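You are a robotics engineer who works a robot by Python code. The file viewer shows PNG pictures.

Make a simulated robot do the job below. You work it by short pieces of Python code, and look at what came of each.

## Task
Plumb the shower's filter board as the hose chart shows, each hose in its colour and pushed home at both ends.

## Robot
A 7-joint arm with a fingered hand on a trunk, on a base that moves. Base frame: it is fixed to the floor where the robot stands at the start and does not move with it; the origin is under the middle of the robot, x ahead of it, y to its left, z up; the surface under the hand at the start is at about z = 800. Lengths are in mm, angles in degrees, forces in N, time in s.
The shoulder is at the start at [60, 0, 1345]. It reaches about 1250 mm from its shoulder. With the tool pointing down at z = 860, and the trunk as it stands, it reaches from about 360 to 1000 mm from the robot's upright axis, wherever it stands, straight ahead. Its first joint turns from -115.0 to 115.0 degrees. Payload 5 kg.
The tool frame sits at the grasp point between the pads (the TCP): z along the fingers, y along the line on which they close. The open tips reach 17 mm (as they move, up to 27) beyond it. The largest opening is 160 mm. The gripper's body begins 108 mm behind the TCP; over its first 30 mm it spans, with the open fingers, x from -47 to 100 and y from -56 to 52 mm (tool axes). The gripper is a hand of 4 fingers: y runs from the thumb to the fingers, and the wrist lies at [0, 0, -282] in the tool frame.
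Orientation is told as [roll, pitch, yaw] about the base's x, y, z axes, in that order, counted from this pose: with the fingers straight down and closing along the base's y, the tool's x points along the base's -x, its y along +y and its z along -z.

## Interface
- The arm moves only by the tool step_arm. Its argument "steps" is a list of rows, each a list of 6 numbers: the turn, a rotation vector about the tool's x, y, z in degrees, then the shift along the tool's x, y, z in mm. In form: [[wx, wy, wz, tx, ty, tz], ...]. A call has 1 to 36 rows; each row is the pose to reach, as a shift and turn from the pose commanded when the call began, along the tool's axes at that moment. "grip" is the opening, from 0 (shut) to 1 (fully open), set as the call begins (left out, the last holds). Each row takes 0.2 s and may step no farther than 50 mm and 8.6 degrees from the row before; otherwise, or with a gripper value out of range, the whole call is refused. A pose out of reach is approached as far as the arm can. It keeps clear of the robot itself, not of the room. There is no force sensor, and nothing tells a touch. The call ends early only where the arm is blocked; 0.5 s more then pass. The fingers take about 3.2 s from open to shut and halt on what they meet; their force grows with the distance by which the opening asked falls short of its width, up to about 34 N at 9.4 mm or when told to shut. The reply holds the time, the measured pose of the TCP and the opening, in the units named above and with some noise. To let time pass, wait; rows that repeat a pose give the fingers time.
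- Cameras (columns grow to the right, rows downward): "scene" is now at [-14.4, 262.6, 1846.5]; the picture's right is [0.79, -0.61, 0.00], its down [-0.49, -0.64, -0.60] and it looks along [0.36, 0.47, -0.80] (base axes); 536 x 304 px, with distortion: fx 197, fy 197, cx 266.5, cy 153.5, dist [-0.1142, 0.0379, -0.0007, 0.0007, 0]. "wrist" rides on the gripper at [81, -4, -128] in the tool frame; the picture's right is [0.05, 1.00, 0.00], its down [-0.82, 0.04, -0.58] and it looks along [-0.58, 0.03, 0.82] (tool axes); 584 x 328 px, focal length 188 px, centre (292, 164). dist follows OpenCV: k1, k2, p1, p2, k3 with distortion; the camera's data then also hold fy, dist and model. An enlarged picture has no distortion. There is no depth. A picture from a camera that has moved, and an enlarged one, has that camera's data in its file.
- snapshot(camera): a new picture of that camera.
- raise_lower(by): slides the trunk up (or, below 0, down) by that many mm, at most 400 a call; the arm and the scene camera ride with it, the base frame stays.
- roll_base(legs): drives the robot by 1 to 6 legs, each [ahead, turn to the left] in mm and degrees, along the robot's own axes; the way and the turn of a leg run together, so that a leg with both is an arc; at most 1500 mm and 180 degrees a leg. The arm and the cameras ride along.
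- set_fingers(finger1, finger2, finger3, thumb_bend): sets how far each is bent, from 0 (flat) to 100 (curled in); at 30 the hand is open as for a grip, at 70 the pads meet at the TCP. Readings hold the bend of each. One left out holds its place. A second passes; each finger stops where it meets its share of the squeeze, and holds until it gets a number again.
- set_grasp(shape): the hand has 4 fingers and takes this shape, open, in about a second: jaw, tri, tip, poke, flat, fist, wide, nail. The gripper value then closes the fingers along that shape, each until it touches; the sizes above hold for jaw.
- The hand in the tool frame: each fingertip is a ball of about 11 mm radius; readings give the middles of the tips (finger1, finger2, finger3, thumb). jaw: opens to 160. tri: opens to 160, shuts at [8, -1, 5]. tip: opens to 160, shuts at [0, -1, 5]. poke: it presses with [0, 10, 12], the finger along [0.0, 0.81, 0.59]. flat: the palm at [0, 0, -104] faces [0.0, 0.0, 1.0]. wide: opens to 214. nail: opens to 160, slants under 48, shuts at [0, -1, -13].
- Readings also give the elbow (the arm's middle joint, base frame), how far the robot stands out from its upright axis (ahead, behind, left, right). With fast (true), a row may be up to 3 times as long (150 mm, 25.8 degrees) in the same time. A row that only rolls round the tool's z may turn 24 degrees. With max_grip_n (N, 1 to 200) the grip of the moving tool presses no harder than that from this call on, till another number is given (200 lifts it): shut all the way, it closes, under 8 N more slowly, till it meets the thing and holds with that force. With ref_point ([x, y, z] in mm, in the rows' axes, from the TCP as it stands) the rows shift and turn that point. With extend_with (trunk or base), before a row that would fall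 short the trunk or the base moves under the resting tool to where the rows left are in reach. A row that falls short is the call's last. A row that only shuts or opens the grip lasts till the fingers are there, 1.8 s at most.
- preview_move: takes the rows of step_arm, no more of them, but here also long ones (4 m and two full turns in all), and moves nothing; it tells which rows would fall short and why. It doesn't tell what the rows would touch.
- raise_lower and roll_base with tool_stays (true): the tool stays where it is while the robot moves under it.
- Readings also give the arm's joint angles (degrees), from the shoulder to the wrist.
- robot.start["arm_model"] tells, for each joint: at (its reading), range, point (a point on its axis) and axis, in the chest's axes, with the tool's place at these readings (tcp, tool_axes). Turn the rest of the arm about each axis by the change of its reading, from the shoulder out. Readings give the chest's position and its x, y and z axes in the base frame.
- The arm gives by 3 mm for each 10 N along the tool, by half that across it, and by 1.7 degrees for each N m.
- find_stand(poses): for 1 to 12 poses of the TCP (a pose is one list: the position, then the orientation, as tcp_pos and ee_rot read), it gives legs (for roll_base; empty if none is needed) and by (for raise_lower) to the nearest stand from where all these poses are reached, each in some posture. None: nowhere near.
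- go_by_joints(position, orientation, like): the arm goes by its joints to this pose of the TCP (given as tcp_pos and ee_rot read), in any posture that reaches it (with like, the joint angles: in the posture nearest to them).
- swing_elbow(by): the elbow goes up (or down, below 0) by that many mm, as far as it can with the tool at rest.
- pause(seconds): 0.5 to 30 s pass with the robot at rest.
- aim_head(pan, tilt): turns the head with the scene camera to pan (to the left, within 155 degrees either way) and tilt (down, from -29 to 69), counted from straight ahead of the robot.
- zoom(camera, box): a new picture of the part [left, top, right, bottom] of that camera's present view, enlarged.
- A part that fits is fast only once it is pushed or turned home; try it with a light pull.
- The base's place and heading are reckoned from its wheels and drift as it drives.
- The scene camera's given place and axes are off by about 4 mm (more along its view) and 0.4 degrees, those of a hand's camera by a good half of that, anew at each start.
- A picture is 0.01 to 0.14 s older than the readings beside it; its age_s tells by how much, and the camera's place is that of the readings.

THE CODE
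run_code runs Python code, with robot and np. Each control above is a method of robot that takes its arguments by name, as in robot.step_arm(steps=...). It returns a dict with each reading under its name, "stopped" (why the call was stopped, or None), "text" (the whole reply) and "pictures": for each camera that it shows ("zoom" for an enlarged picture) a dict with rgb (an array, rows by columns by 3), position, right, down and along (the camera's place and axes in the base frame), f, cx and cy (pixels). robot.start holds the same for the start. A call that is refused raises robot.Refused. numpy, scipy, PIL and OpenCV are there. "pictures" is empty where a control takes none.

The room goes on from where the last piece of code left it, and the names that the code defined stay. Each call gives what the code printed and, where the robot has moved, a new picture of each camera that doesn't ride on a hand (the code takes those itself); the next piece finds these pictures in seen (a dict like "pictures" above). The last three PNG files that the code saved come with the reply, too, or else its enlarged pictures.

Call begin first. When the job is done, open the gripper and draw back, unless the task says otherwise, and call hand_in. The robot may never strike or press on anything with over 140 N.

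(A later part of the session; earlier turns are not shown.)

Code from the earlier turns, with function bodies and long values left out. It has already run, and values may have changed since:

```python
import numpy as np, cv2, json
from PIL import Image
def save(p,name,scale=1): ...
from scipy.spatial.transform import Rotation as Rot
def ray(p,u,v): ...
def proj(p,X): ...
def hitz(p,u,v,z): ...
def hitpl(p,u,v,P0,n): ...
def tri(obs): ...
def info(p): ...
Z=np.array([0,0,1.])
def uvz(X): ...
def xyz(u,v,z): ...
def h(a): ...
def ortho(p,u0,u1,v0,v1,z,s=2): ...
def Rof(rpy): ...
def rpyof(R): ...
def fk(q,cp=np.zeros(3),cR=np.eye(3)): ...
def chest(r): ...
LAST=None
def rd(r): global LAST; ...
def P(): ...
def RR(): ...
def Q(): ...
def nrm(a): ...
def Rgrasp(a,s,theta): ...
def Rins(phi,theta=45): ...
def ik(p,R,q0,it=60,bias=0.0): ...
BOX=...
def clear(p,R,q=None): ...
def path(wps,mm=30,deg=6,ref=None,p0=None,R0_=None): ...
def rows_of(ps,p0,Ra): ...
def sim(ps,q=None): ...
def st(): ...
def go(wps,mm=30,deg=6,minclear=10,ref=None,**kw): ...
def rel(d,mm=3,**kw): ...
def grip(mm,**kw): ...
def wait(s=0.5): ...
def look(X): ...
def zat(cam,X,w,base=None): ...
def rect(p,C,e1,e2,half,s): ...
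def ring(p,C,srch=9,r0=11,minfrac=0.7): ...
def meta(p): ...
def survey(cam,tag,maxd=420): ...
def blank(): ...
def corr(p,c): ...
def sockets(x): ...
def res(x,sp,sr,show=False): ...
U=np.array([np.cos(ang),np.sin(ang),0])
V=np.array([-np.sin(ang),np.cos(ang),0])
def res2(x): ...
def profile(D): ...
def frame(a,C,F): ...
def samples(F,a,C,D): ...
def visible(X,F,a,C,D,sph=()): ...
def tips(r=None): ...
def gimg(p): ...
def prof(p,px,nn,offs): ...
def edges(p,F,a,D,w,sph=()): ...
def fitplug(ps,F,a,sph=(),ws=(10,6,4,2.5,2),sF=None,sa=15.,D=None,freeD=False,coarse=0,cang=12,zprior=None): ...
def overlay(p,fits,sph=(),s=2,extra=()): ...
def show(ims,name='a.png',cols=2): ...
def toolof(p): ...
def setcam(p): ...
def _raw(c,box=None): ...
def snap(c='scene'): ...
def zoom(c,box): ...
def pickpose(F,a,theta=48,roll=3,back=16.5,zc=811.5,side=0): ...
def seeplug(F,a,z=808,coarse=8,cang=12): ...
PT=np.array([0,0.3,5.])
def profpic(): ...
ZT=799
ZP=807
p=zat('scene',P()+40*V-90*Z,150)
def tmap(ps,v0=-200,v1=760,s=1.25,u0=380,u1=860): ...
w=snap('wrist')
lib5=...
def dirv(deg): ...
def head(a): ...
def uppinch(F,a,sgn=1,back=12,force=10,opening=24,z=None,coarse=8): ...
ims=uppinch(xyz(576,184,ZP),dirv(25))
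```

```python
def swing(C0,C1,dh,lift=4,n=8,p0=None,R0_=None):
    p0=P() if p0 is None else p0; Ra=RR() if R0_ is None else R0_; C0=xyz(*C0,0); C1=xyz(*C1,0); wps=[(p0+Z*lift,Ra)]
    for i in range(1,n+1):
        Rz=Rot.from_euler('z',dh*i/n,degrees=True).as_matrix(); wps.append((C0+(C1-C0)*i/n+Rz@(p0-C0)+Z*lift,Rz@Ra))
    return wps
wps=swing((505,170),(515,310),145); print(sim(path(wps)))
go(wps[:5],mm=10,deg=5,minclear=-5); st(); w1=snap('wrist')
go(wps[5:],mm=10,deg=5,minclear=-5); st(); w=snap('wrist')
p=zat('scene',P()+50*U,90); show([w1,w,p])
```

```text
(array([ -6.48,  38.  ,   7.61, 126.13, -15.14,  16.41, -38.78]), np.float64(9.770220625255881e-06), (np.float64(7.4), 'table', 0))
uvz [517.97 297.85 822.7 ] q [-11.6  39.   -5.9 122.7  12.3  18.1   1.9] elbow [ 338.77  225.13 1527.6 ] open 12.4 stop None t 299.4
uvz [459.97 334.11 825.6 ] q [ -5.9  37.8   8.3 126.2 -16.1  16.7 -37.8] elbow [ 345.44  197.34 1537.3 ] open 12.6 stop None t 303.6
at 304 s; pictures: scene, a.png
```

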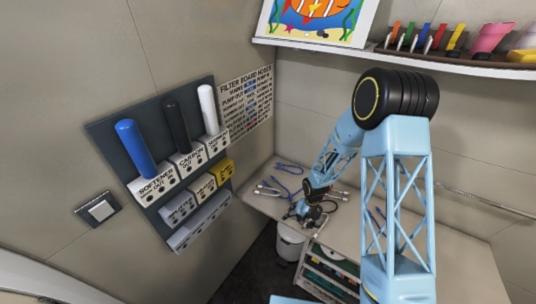

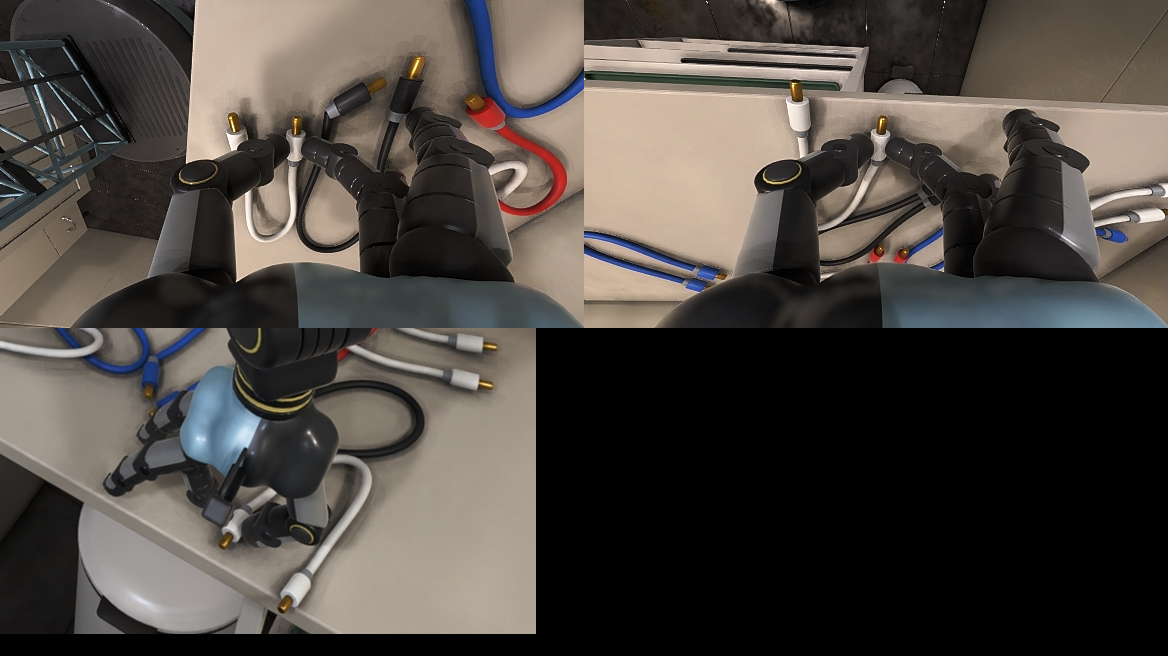

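```python
print(LAST['fingertips'],LAST['bend'])
rd(robot.set_fingers(finger1=0,finger3=0)); wait(1); print(LAST['fingertips'],LAST['bend'],LAST['opening'],LAST['shape'])
w=snap('wrist'); p1=zat('wrist',P()+RR()@np.array([0,0,9]),98,w)
wait(3); print(LAST['fingertips'],LAST['bend'])
show([w,p1])
```

```text
[[30.1, 103.3, -0.4], [0.5, 15.7, 5.4], [-30.1, 102.6, 0.2], [0.2, -15.9, 3.1]] [20.0, 67.0, 20.0, 68.0]
[[29.8, 120.3, -10.8], [0.5, 15.7, 5.4], [-29.4, 120.0, -11.1], [0.2, -15.9, 3.1]] [6.0, 67.0, 6.0, 68.0] 124.6 fingers
[[29.8, 120.3, -10.8], [0.5, 15.7, 5.4], [-29.4, 120.0, -11.1], [0.2, -15.9, 3.1]] [6.0, 67.0, 6.0, 68.0]
at 310 s; pictures: scene, a.png
```

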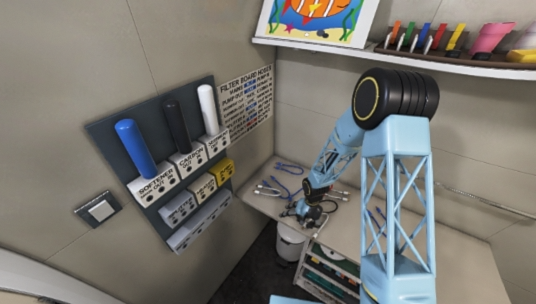

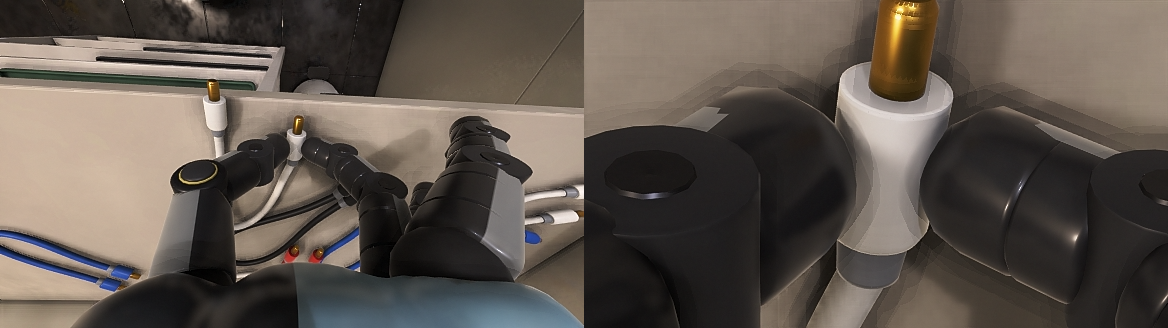

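```python
rel(-4*Z); grip(26); wait(0.5); print(LAST['shape'],LAST['fingertips'])
rel(60*Z,mm=15)
go([(xyz(500,300,1120),Rgrasp(-U,Z,105))]); st()
w=snap('wrist'); s=zat('scene',xyz(620,330,800),200)
show([tmap(w),tmap(s)],cols=1)
```

```text
tip [[30.0, 124.3, -14.9], [0.6, 24.1, 7.2], [-30.5, 125.0, -14.6], [-0.1, -25.7, 4.3]]
uvz [ 500.01  299.23 1119.  ] q [ -2.3   5.1  10.8 125.9 -16.1  38.3 -41.1] elbow [ 128.68   70.72 1659.5 ] open 27.0 stop None t 316.1
at 317 s; pictures: scene, a.png
```

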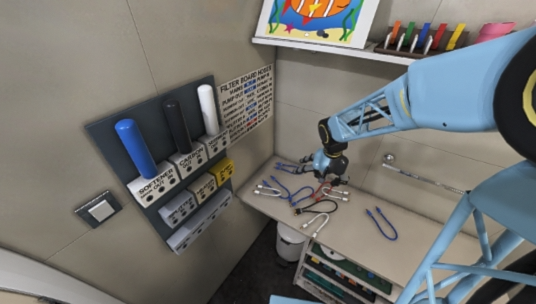

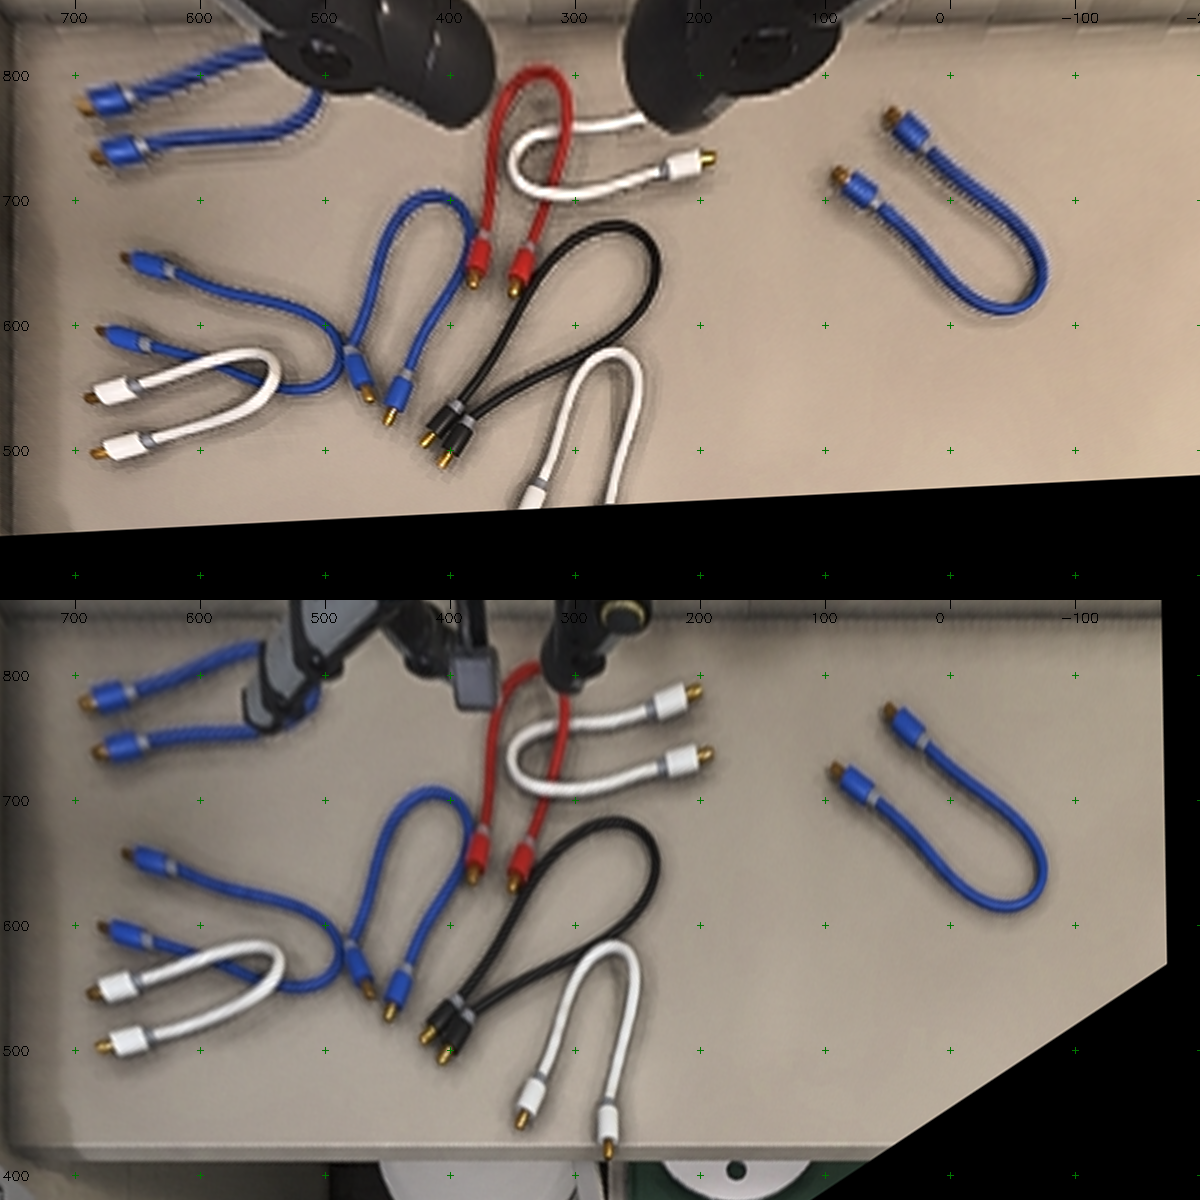

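```python
a=dirv(146); Rg=Rgrasp(a,Z,90)
go([(xyz(560,380,900),Rg)]); w=snap('wrist')
Image.fromarray(tmap(w,250,520,3.5,430,660)).save('a.png')
```

```text
at 319 s; pictures: scene, a.png
```

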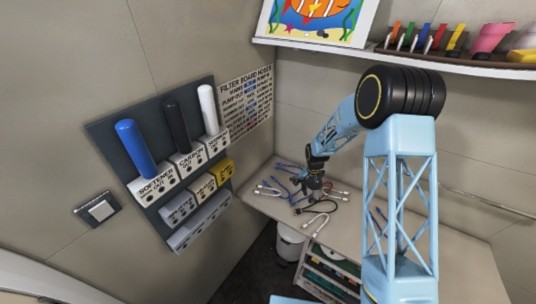

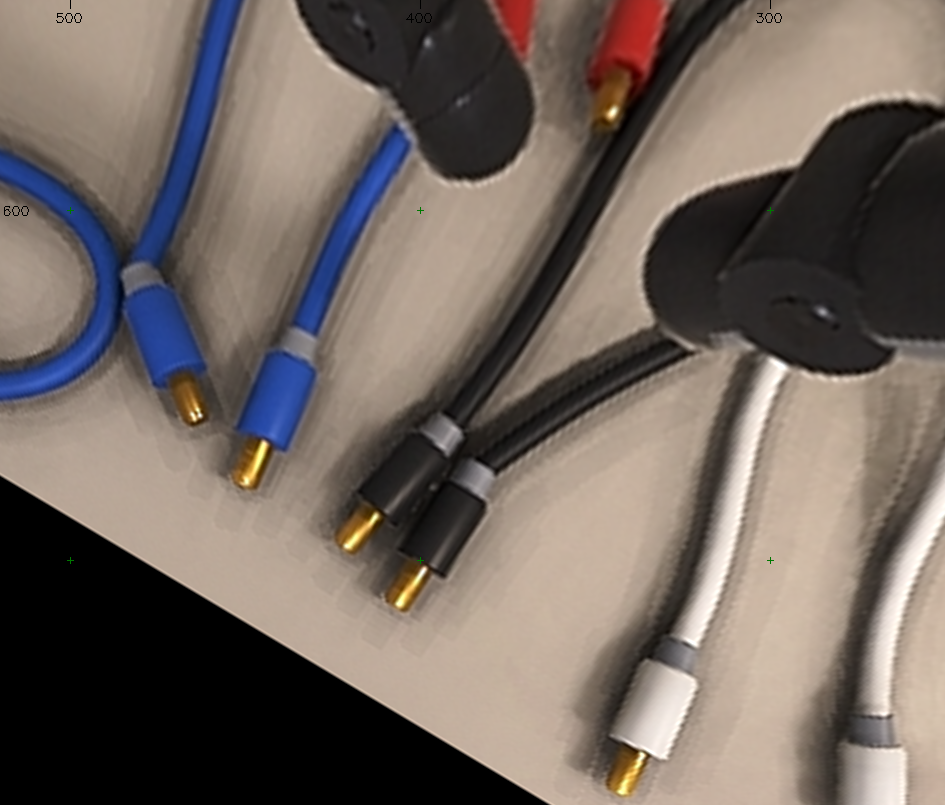

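```python
grip(23)
go([(xyz(594,355,850),Rg),(xyz(594,355,835),Rg)],minclear=-5); snap('wrist')
go([(xyz(594,355,819.5),Rg)],mm=5,minclear=-5); w1=snap('wrist'); st()
go([(xyz(565,372,819.5),Rg),(xyz(540,390,819.5),Rg)],mm=5,minclear=-5); w2=snap('wrist'); st()
show([zat('wrist',P()+RR()@np.array([0,0,9]),200,w2),w1])
```

```text
uvz [594.81 354.73 819.84] q [ -3.6  45.    5.1 107.7  -7.7  27.8 -17.6] elbow [ 390.35  204.27 1490.2 ] open 22.4 stop None t 323.6
uvz [539.17 391.32 818.92] q [ -9.7  43.3   4.3 111.9  -7.1  24.9 -12.5] elbow [ 365.04  234.52 1501.5 ] open 22.4 stop None t 327.3
at 327 s; pictures: scene, a.png
```

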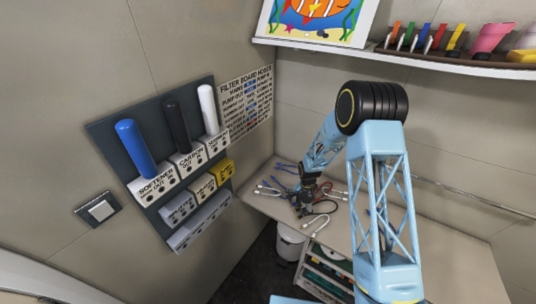

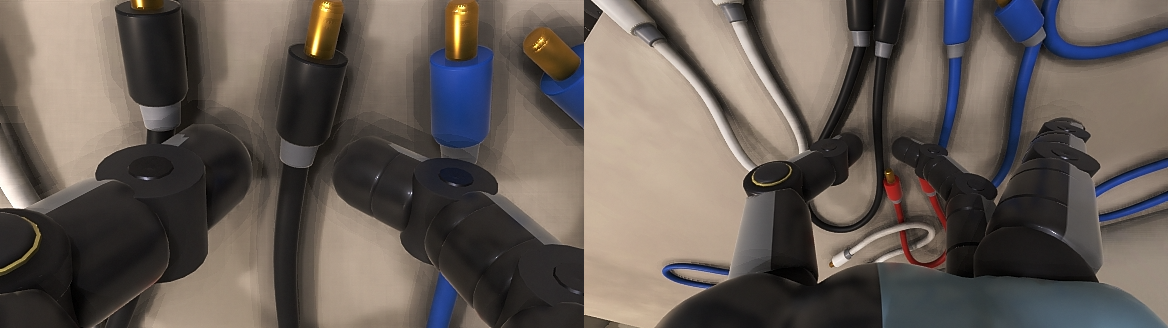

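```python
f,p,w,sph=seeplug(xyz(514.3,411.4,ZP),dirv(141),z=ZP); print(uvz(f['F']),head(f['a']),f['n'],f['inl'])
a=nrm(f['a']*[1,1,0]); c=f['F']-12*a; c[2]=819
go([(c,Rgrasp(a,Z,90))],mm=4,minclear=-5); rel(-1*Z)
def close(force): grip(0,max_grip_n=force); wait(0.5); o=LAST['opening']; rd(robot.set_fingers(finger1=0,finger3=0)); T=np.array(LAST['fingertips']); print('closed',o,'gap',T[1,1]-T[3,1],T.tolist())
close(10)
im=overlay(p,[f],sph,s=1)
go([(P()+Z*3,None),(xyz(480,428,822.5),Rgrasp(dirv(165),Z,90)),(xyz(445,432,822.5),Rgrasp(dirv(180),Z,90))],mm=8,deg=4,minclear=-5); st()
w=snap('wrist'); show([im,w,tmap(w,330,530,2.9,380,490)])
```

```text
[514.61 413.95 809.52] 139.00053371047173 64 57
closed 12.3 gap 31.799999999999997 [[29.8, 125.8, -16.0], [0.2, 13.9, 5.8], [-30.3, 125.2, -15.9], [0.6, -17.9, 3.1]]
uvz [445.36 430.68 823.5 ] q [-13.5  40.7  10.4 118.7 -18.6  21.7 -27. ] elbow [ 335.98  248.5  1516.2 ] open 131.9 stop None t 335.0
at 336 s; pictures: scene, a.png
```

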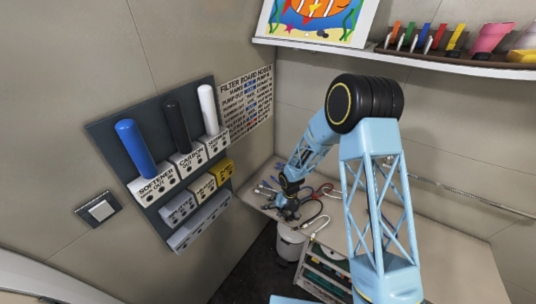

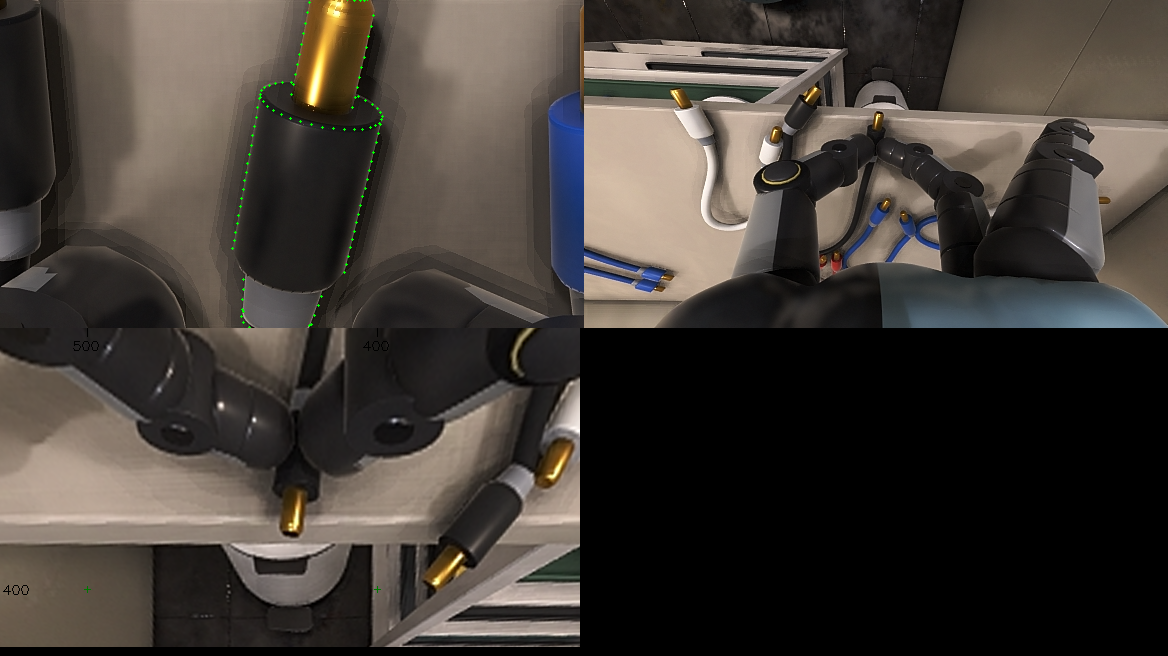

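```python
grip(24); wait(1); rel(50*Z,mm=12)
F=xyz(412,372,ZP); a=dirv(145)
pg,Rg=pickpose(F,a,theta=45,roll=14,zc=ZP)
print(sim(path([(pg+Z*60,Rg)])))
go([(pg+Z*60,Rg)]); st()
f,p,w,sph=seeplug(F,a,z=ZP,coarse=10,cang=15); print(uvz(f['F']),head(f['a']),f['a'][2],f['n'],f['inl'])
im=np.ascontiguousarray(overlay(p,[f],sph,s=1))
for u in (420,423,426):
    q=proj(p,[xyz(u,v,ZT) for v in (300,450)]).astype(int); cv2.line(im,tuple(q[0]),tuple(q[1]),(255,0,0),1)
show([im,w,p])
```

```text
(array([ 40.5 ,  55.43,  43.74, 120.86,  13.26,  34.63, -54.43]), np.float64(5.92343316752197e-06), (np.float64(51.5), 'table', 1))
uvz [428.12 360.16 871.6 ] q [ 40.2  55.1  43.7 120.5  13.2  35.3 -54.2] elbow [ 473.54  -65.6  1425.7 ] open 22.9 stop None t 342.7
[413.42 372.8  806.99] 140.79321601214565 -0.05599378647490195 73 69
at 343 s; pictures: scene, a.png
```

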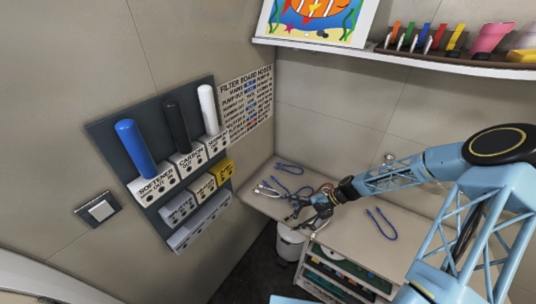

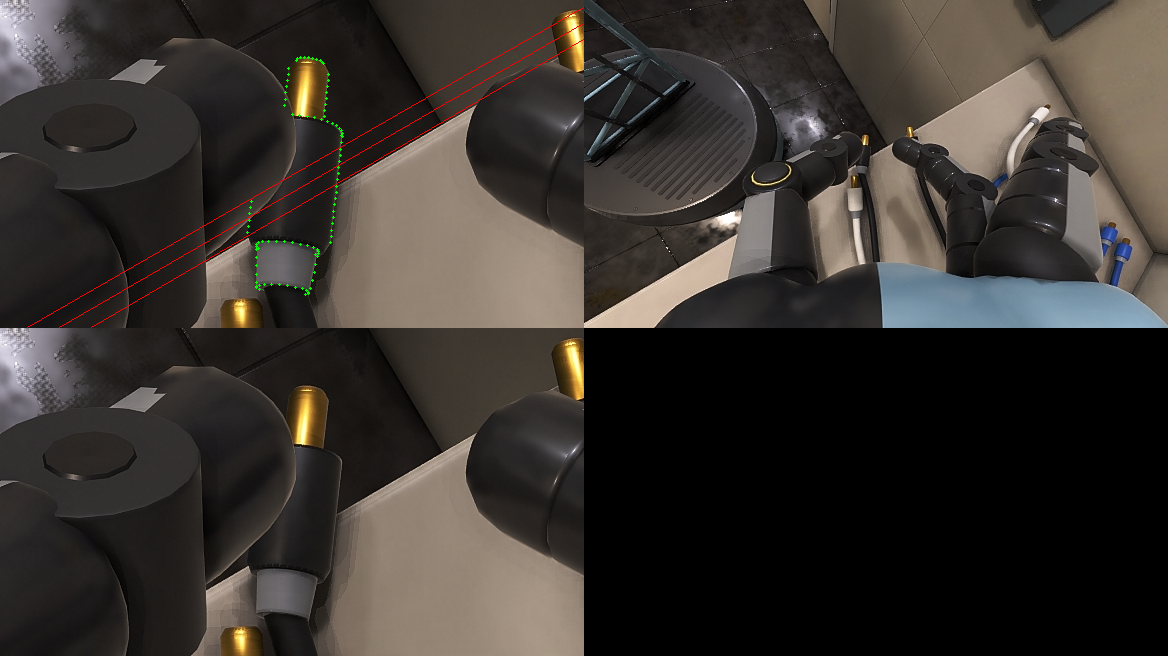

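```python
EDGE=426; BOX['table']=(EDGE,900,-470,900,760,ZT)
pg,Rg=pickpose(f['F'],f['a'],theta=45,roll=16,zc=ZP+0.5,back=16)
s_=Rg[:,0]*np.cos(np.radians(45))-Rg[:,2]*np.sin(np.radians(45))
go([(pg+s_*25,Rg)],minclear=-15); snap('wrist')
f,p,w,sph=seeplug(f['F'],f['a'],z=ZP,coarse=4,cang=3); print(uvz(f['F']),head(f['a']),f['a'][2],f['n'],f['inl'])
pg,Rg=pickpose(f['F'],f['a'],theta=45,roll=16,zc=ZP+0.5,back=16)
go([(pg,Rg)],mm=4,minclear=-15); w=snap('wrist'); st(); print(uvz(pg))
f,p,w,sph=seeplug(f['F'],f['a'],z=None,coarse=3,cang=3); print('in tool',RR().T@(f['F']-16*f['a']-P()),RR().T@f['a'])
im=overlay(p,[f],sph,s=1)
ps=zat('scene',P(),90); show([im,ps])
```

```text
[413.93 373.48 806.98] 141.26570610614618 -0.039067210650305176 93 87
uvz [428.1  358.17 810.34] q [ 41.6  62.6  42.3 121.   12.6  27.1 -57.9] elbow [ 498.28  -87.4  1368.1 ] open 23.3 stop None t 346.8
[428.38 360.28 810.82]
in tool [0.23 1.39 7.25] [ 0.68 -0.    0.73]
at 347 s; pictures: scene, a.png
```

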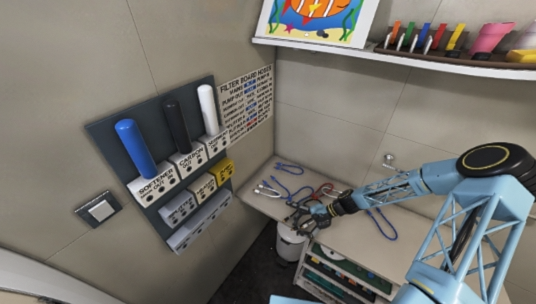

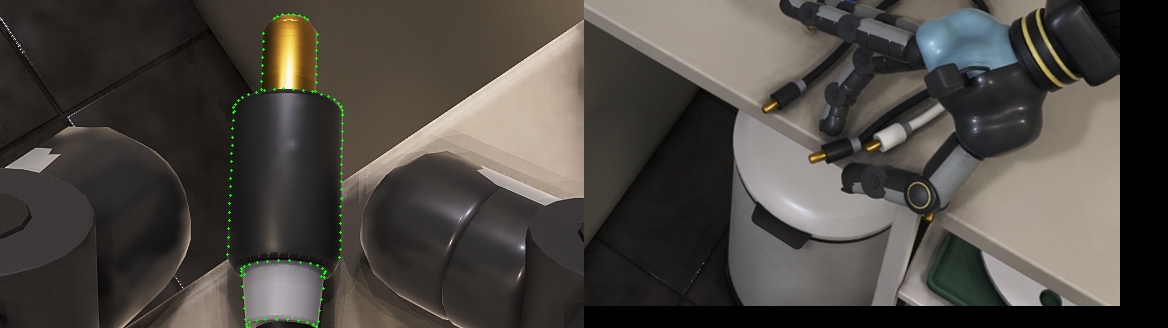

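```python
rel(RR()@np.array([-0.6,1.0,0.9]))
grip(0,max_grip_n=20); wait(0.5); print(LAST['opening'],LAST['fingertips'])
w=snap('wrist'); p1=zat('wrist',P()+RR()@np.array([4,0,9]),98,w)
go([(P()+Z*25+U*10,None),(P()+Z*50+U*70,None)],mm=6,minclear=-15); wait(2); print(LAST['opening'],LAST['fingertips'])
def inhand(F=None,a=None,coarse=4):
    w=snap('wrist'); a=RR()@nrm([1,0,1]) if a is None else RR()@a; F=P()+RR()@PT+16*a if F is None else P()+RR()@F
    p=zat('wrist',F-7*a,98,w); sph=tips(); f=fitplug([p],F,a,sph,ws=(6,4,2.5,2),coarse=coarse,cang=9,sF=3,sa=10)
    Ft=RR().T@(f['F']-P()); at=RR().T@f['a']; d=(PT-Ft)@at
    print('inhand F',Ft,'theta %.1f yaw %.1f back %.1f off'%(np.degrees(np.arctan2(at[0],at[2])),np.degrees(np.arcsin(at[1])),-d),Ft+d*at-PT,f['n'],f['inl'])
    return Ft,at,overlay(p,[f],sph,s=1)
Ft,at,im=inhand()
ps=zat('scene',P(),90); show([p1,im,ps,snap('wrist')])
```

```text
12.5 [[29.8, 122.2, -11.0], [0.6, 18.3, 8.4], [-30.0, 124.2, -14.8], [-0.1, -23.3, 3.6]]
8.5 [[29.7, 101.5, 2.2], [0.8, 13.2, 6.5], [-29.7, 94.1, 4.8], [0.5, -20.3, 3.3]]
inhand F [10.4  -2.58 18.8 ] theta 46.0 yaw -1.0 back 17.1 off [-1.91 -2.58  1.91] 63 62
at 355 s; pictures: scene, a.png
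```

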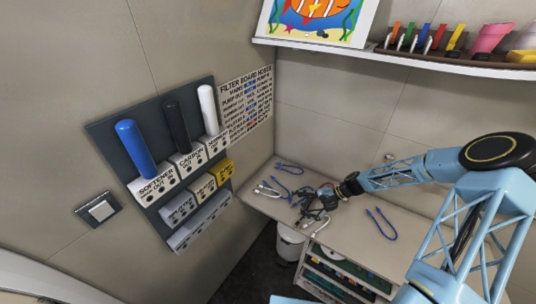

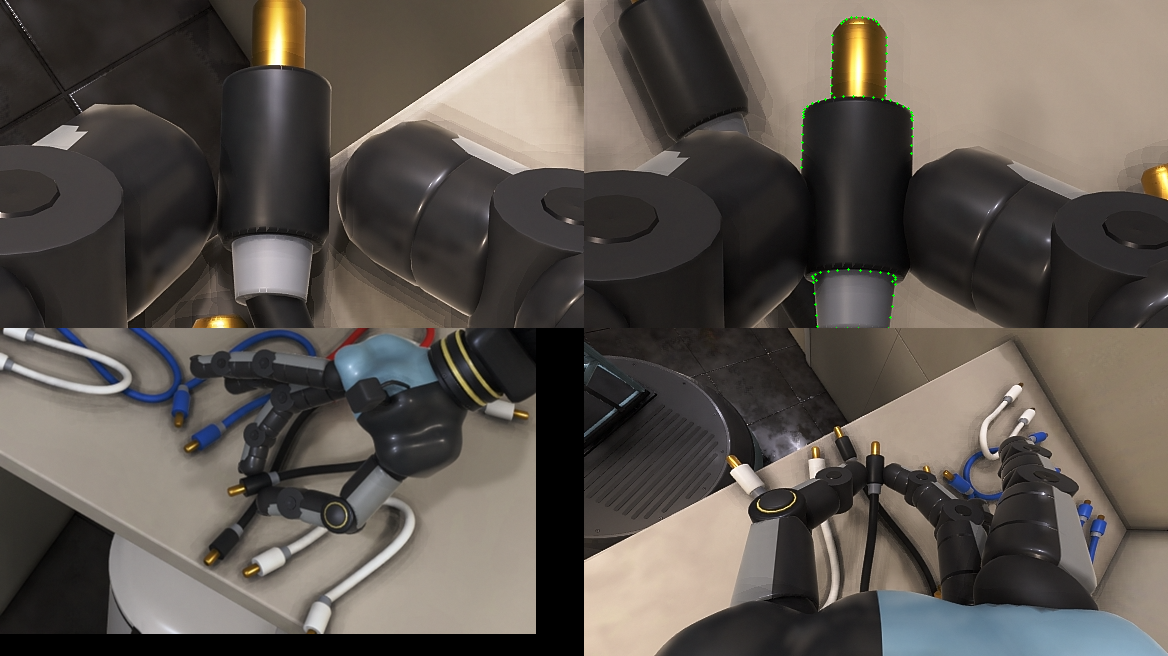

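```python
wait(4); Ft,at,im0=inhand(Ft,at)
grip(0,max_grip_n=200); wait(1); print(LAST['opening'],LAST['fingertips']); Ft,at,im1=inhand(Ft,at)
wait(5); Ft,at,im=inhand(Ft,at)
rd(robot.set_fingers(finger1=0,finger3=0)); wait(1); print(LAST['fingertips']); Ft,at,im2=inhand(Ft,at)
wait(5); print(LAST['fingertips']); Ft,at,im3=inhand(Ft,at)
show([im0,im1,im2,im3])
```

```text
inhand F [10.39 -2.57 18.88] theta 45.9 yaw -1.1 back 17.2 off [-1.94 -2.55  1.94] 65 61
8.3 [[29.3, 94.6, 4.1], [0.8, 13.2, 6.5], [-29.8, 93.6, 5.0], [0.5, -19.6, 4.0]]
inhand F [10.33 -2.58 18.77] theta 46.0 yaw -1.6 back 17.1 off [-1.94 -2.4   1.91] 63 63
inhand F [10.39 -2.57 18.63] theta 46.0 yaw -1.6 back 17.0 off [-1.84 -2.4   1.81] 58 58
[[30.2, 126.5, -15.6], [0.8, 13.2, 6.5], [-30.2, 126.1, -16.5], [0.5, -19.6, 4.0]]
inhand F [10.36 -2.55 18.69] theta 46.1 yaw -1.6 back 17.0 off [-1.9  -2.38  1.88] 62 61
[[30.2, 126.5, -15.6], [0.8, 13.2, 6.5], [-30.2, 126.1, -16.5], [0.5, -19.6, 4.0]]
inhand F [10.38 -2.55 18.65] theta 46.0 yaw -1.6 back 17.0 off [-1.87 -2.37  1.84] 57 56
at 375 s; pictures: scene, a.png
```

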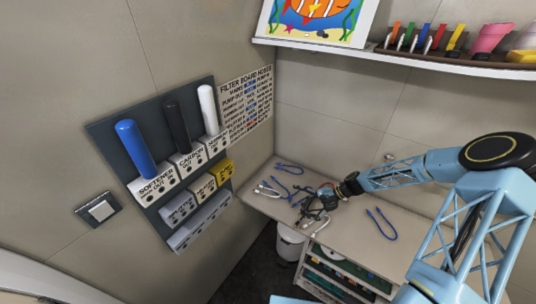

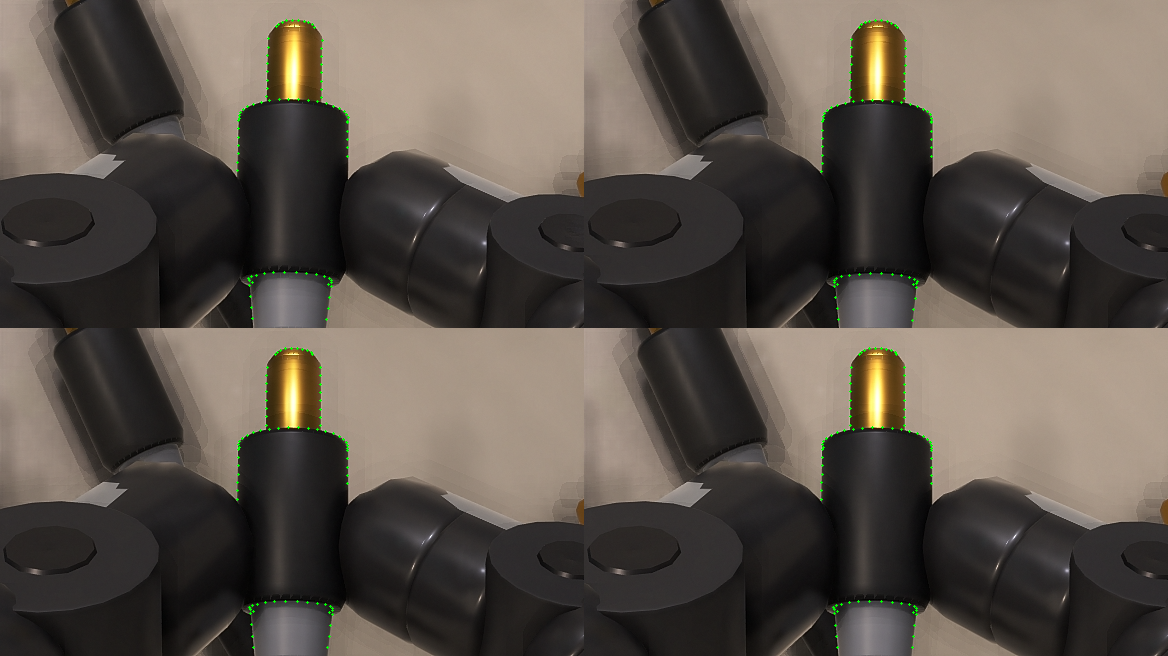

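```python
go([(xyz(520,370,960),None)],mm=12); wait(1); Ft,at,im0=inhand(Ft,at); p1=zat('scene',P()-Z*70+20*U,130)
go([(xyz(520,370,1120),None)],mm=12); wait(2); Ft,at,im1=inhand(Ft,at); p2=zat('scene',P()-Z*120+20*U,150); st()
show([im0,p1,im1,p2])
```

```text
inhand F [10.91 -2.59 18.24] theta 50.0 yaw -2.0 back 17.0 off [-2.07 -2.31  2.35] 61 58
inhand F [11.44 -2.52 15.69] theta 51.0 yaw -2.1 back 15.7 off [-0.76 -2.25  0.81] 48 45
uvz [ 520.36  371.15 1120.31] q [ 47.   36.   53.3 108.5  21.4  59.2 -44.3] elbow [ 357.42  -65.1  1554.6 ] open 135.0 stop None t 387.1
at 390 s; pictures: scene, a.png
```

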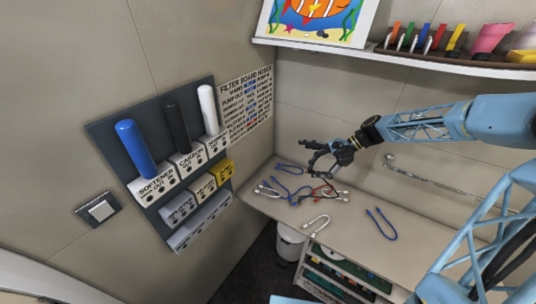

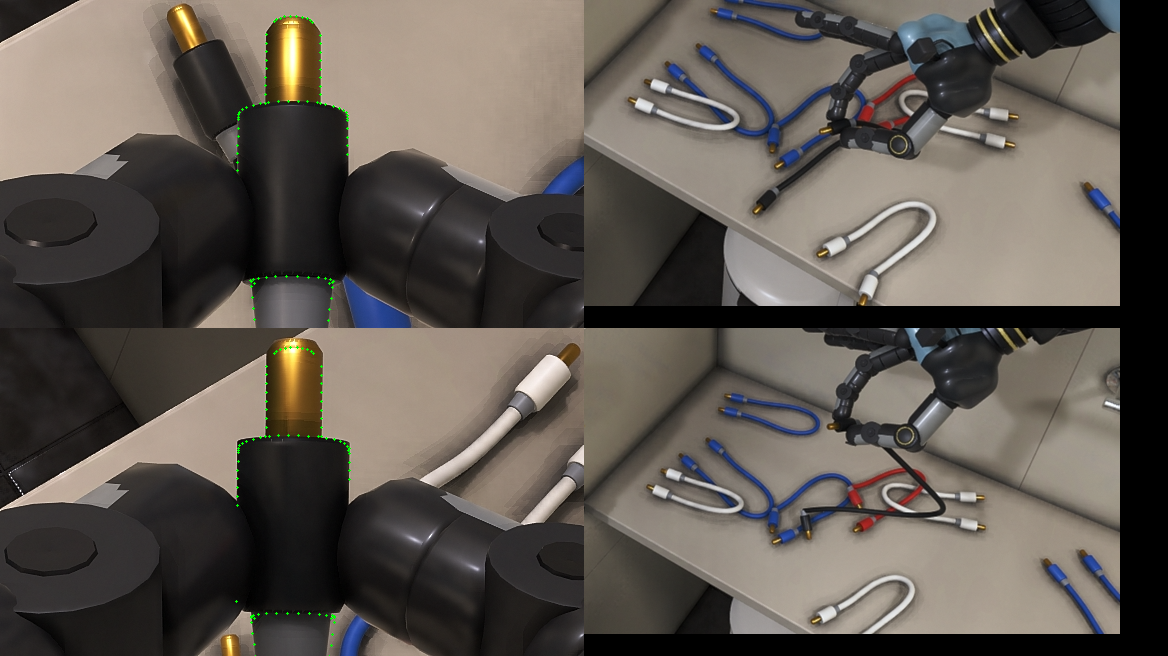

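```python
def inhand(th=None,back=17,yoff=-2.2,show_=True,quiet=False):
    w=snap('wrist'); p=zat('wrist',P()+RR()@(PT+9*nrm([1,0,1])),98,w); sph=tips(); best=None
    for t in ([40,50,60,70,80] if th is None else np.atleast_1d(th)):
        at=np.array([np.sin(np.radians(t)),0,np.cos(np.radians(t))]); Ft=PT+[-1,yoff,1]+back*at
        f=fitplug([p],P()+RR()@Ft,RR()@at,sph,ws=(6,4,2.5,2),coarse=3,cang=6,sF=3,sa=10)
        if best is None or f['inl']>best['inl']: best=f
    f=best; Ft=RR().T@(f['F']-P()); at=RR().T@f['a']; d=(PT-Ft)@at
    if not quiet: print('inhand F',Ft,'theta %.1f yaw %.1f back %.1f off'%(np.degrees(np.arctan2(at[0],at[2])),np.degrees(np.arcsin(at[1])),-d),Ft+d*at-PT,f['n'],f['inl'],'t',LAST['clock'])
    return Ft,at,overlay(p,[f],sph,s=1)
Ft,at,im0=inhand(); wait(4); Ft,at,im1=inhand()
look(P()-Z*100); s=snap(); p2=zat('scene',P()-Z*120+20*U,110,s)
show([im0,im1,p2,snap('wrist')])
```

```text
inhand F [13.89 -2.64 13.3 ] theta 67.8 yaw -1.0 back 16.0 off [-0.97 -2.66  2.25] 67 61 t 387.1
inhand F [14.58 -2.7  11.79] theta 76.7 yaw -0.3 back 15.8 off [-0.77 -2.91  3.18] 68 64 t 399.6
at 403 s; pictures: scene, a.png
```

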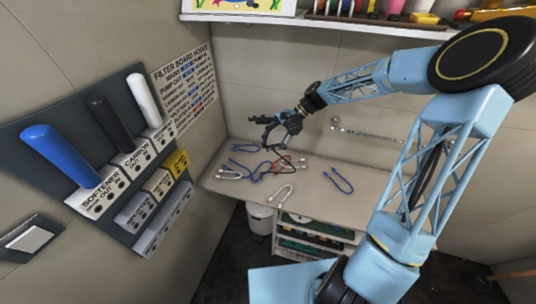

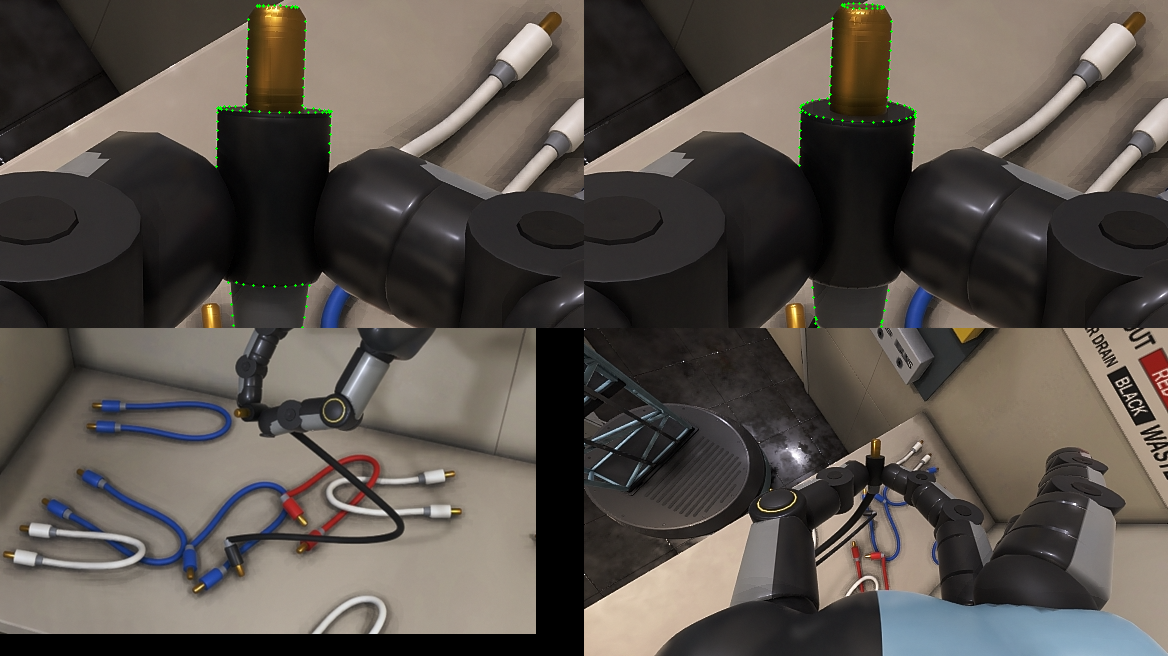

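```python
def Rroll(a,roll,theta):
    a=nrm(a); y0=nrm(np.cross(a,Z)); z0=np.cross(y0,a); r=np.radians(roll); return Rgrasp(a,z0*np.cos(r)-y0*np.sin(r),theta)
Rg=Rroll(dirv(130),16,65)
go([(xyz(520,390,900),Rg),(xyz(490,395,850),Rg)],mm=25); Ft,at,im0=inhand([75,85])
th=np.degrees(np.arctan2(at[0],at[2])); Rg=Rroll(dirv(130),16,th); Ftg=xyz(420,410,ZP+1.5)
go([(Ftg-Rg@Ft+Z*20,Rg)],mm=12,minclear=-15); w=snap('wrist'); st()
show([im0,w,zat('scene',P()+40*U,100)])
```

```text
inhand F [14.3  -2.74 12.71] theta 77.6 yaw -0.6 back 15.6 off [-0.98 -2.88  4.36] 64 57 t 406.2
uvz [431.36 397.28 837.93] q [  9.6  39.   26.3 134.   21.5  -5.1 -30.3] elbow [ 383.78  129.77 1529.3 ] open 134.9 stop None t 408.2
at 408 s; pictures: scene, a.png
```

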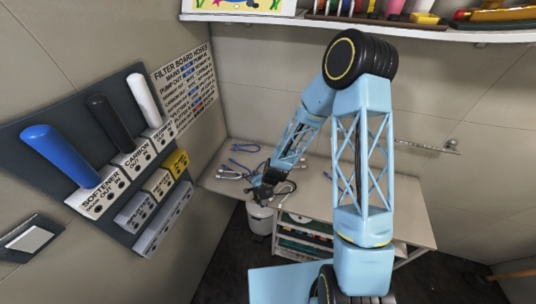

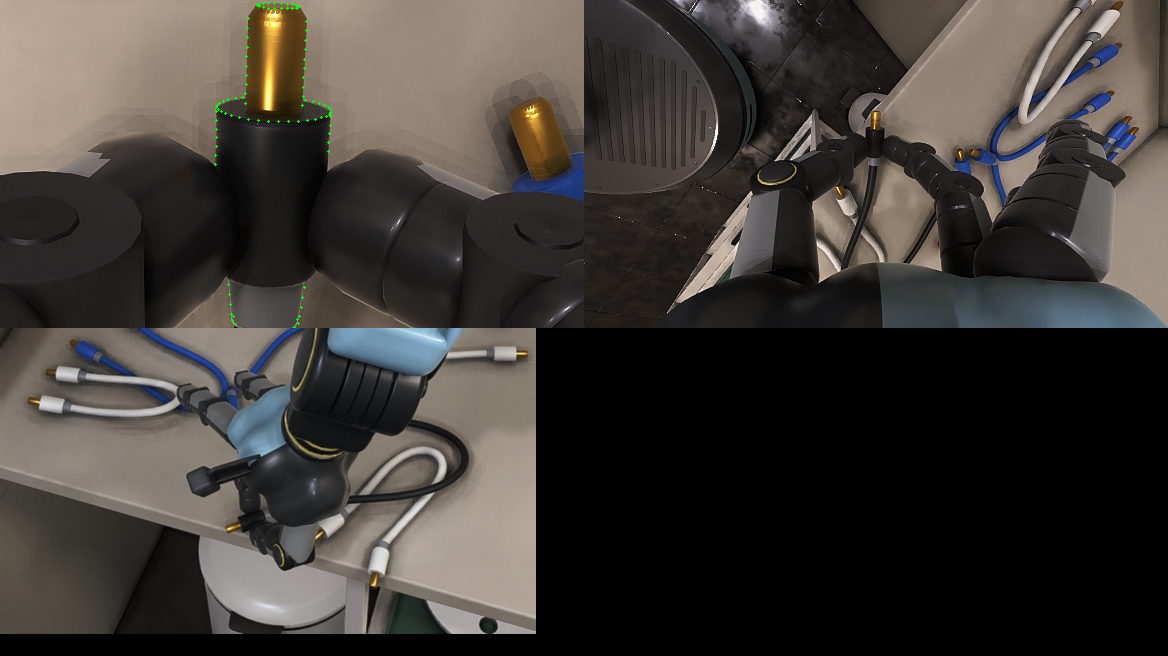

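```python
Ftg=xyz(421,480,ZP+1.0)
go([(Ftg-Rg@Ft+Z*15,Rg)],mm=12,minclear=-15); snap('wrist')
go([(Ftg-Rg@Ft,Rg)],mm=5,minclear=-15); w=snap('wrist'); st()
grip(26); wait(1); w=snap('wrist'); print(LAST['fingertips'])
rel(-RR()[:,2]*50,mm=10); w2=snap('wrist')
show([w,w2,zat('scene',P()+40*U-40*Z,100)])
```

```text
uvz [431.42 467.89 819.16] q [ -2.5  41.9  20.6 127.3  25.4  -4.  -26.8] elbow [ 373.48  199.02 1513.2 ] open 134.0 stop None t 413.1
[[29.6, 125.3, -14.6], [-0.9, 23.0, 6.1], [-29.7, 124.3, -15.5], [0.0, -26.5, 3.7]]
at 419 s; pictures: scene, a.png
```

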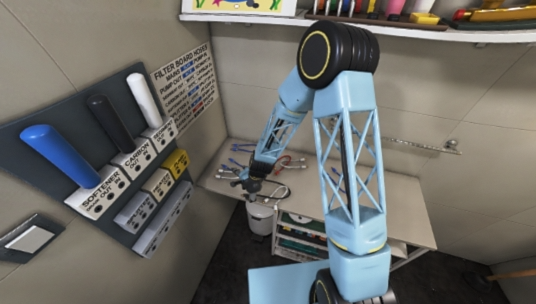

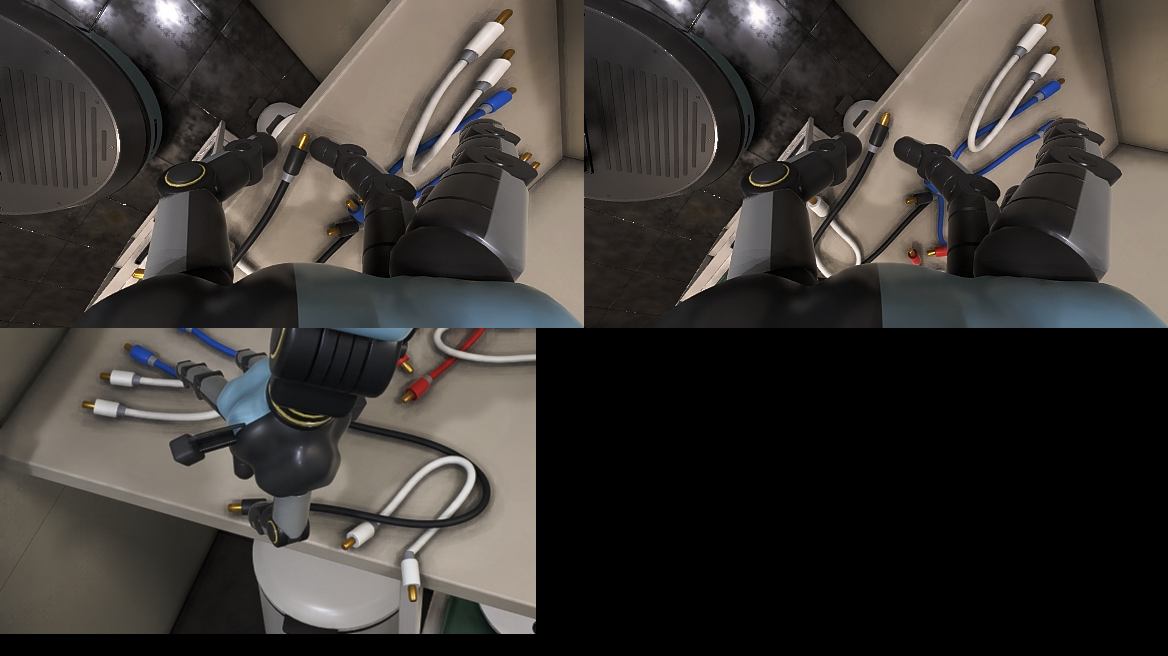

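```python
F=hitz(w2,881-584,125,ZP); B=hitz(w2,874-584,146,ZP); print(uvz(F),head(F-B))
a=nrm(F-B); pg,Rg=pickpose(F,a,theta=42,roll=16,zc=ZP); s_=nrm(Rg[:,0]-Rg[:,2])
go([(pg+s_*45,Rg)]); st()
f,p,w,sph=seeplug(F,a,z=ZP,coarse=8,cang=12); print(uvz(f['F']),head(f['a']),f['a'][2],f['n'],f['inl'])
ps=zat('scene',F,90); f2=fitplug([p,ps],f['F'],f['a'],sph,ws=(4,3,2)); print(uvz(f2['F']),head(f2['a']),f2['a'][2],f2['n'],f2['inl'])
show([overlay(p,[f],sph,s=1),w,overlay(ps,[f2],sph,s=1)])
```

```text
[438.64 471.57 807.  ] 113.76441110730488
uvz [435.35 446.11 853.  ] q [ 46.1  68.   55.9 130.2  11.3  -2.4 -34.6] elbow [ 504.4  -120.09 1333.6 ] open 27.0 stop None t 420.7
[439.12 472.46 807.  ] 108.96247597900812 -0.027158118969978728 88 79
[439.2  472.74 806.39] 108.99758609464794 -0.024316328001545137 131 116
at 421 s; pictures: scene, a.png
```

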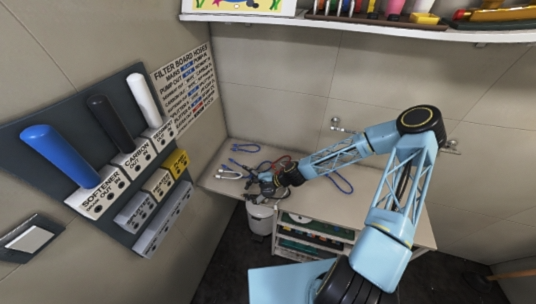

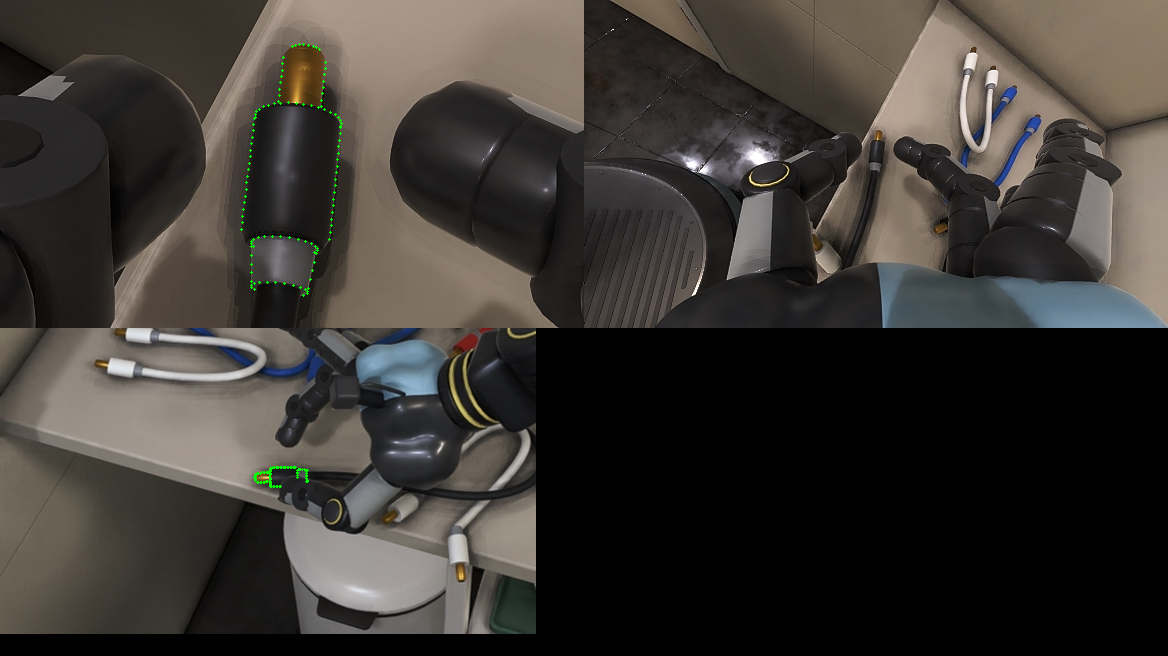

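```python
lib6='''
def setopen(mm,**kw):
    grip(mm,**kw)
    for i in range(4):
        if abs(LAST['opening']-mm)<2.5 and LAST['shape']=='tip': break
        wait(0.7)
def nudge(F,a,utarget=429.5,theta=42,roll=22,back=14):
    a=nrm([a[0],a[1],0]); c=np.array(F)-back*a; du=c@U-utarget
    setopen(float(np.clip(26+1.3*du,30,70))); Rg=Rroll(a,roll,theta); T=np.array(LAST['fingertips'])[1]; y0=np.cross(a,Z)
    fc=c+21.5*y0; fc[2]=ZT+14.5; p=fc-Rg@T
    go([(p+Z*25,Rg)],minclear=-15); snap('wrist'); go([(p,Rg)],mm=5,minclear=-15)
    d=du/(y0@U)+4.5; rel(-y0*d,mm=3); st()
    return np.array(F)-y0*(d-4.5)
def edgepre(F,a,theta=42,roll=22,back=16,coarse=8,cang=15,dz=0.3):
    f,p,w,sph=seeplug(F,a,z=ZP,coarse=coarse,cang=cang); print('plug',uvz(f['F']),'head %.1f pitch %.1f'%(head(f['a']),np.degrees(np.arcsin(f['a'][2]))),f['n'],f['inl'])
    o,d=p['position'],f['F']-p['position']; Fz=o+d*(ZP+16*f['a'][2]*0-o[2])/d[2]
    pg,Rg=pickpose(Fz,f['a'],theta=theta,roll=roll,zc=ZP+dz,back=back)
    print('thumb u when shut',(pg+Rg@np.array([0,-19.5,3.7]))@U)
    return f,pg,Rg,overlay(p,[f],sph,s=1)
'''
exec(lib6)
F2=nudge(f2['F'],f2['a'])
f,pg,Rg,im=edgepre(F2,f2['a']); show([im,snap('wrist')])
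```

```text
uvz [416.86 446.17 805.9 ] q [ 46.7  76.8  53.7 134.3   0.5 -18.3 -32.4] elbow [ 520.07 -134.18 1252.6 ] open 44.9 stop None t 426.7
plug [424.59 465.79 807.01] head 116.1 pitch -3.7 74 71
thumb u when shut 415.27197670585167
at 427 s; pictures: scene, a.png
```

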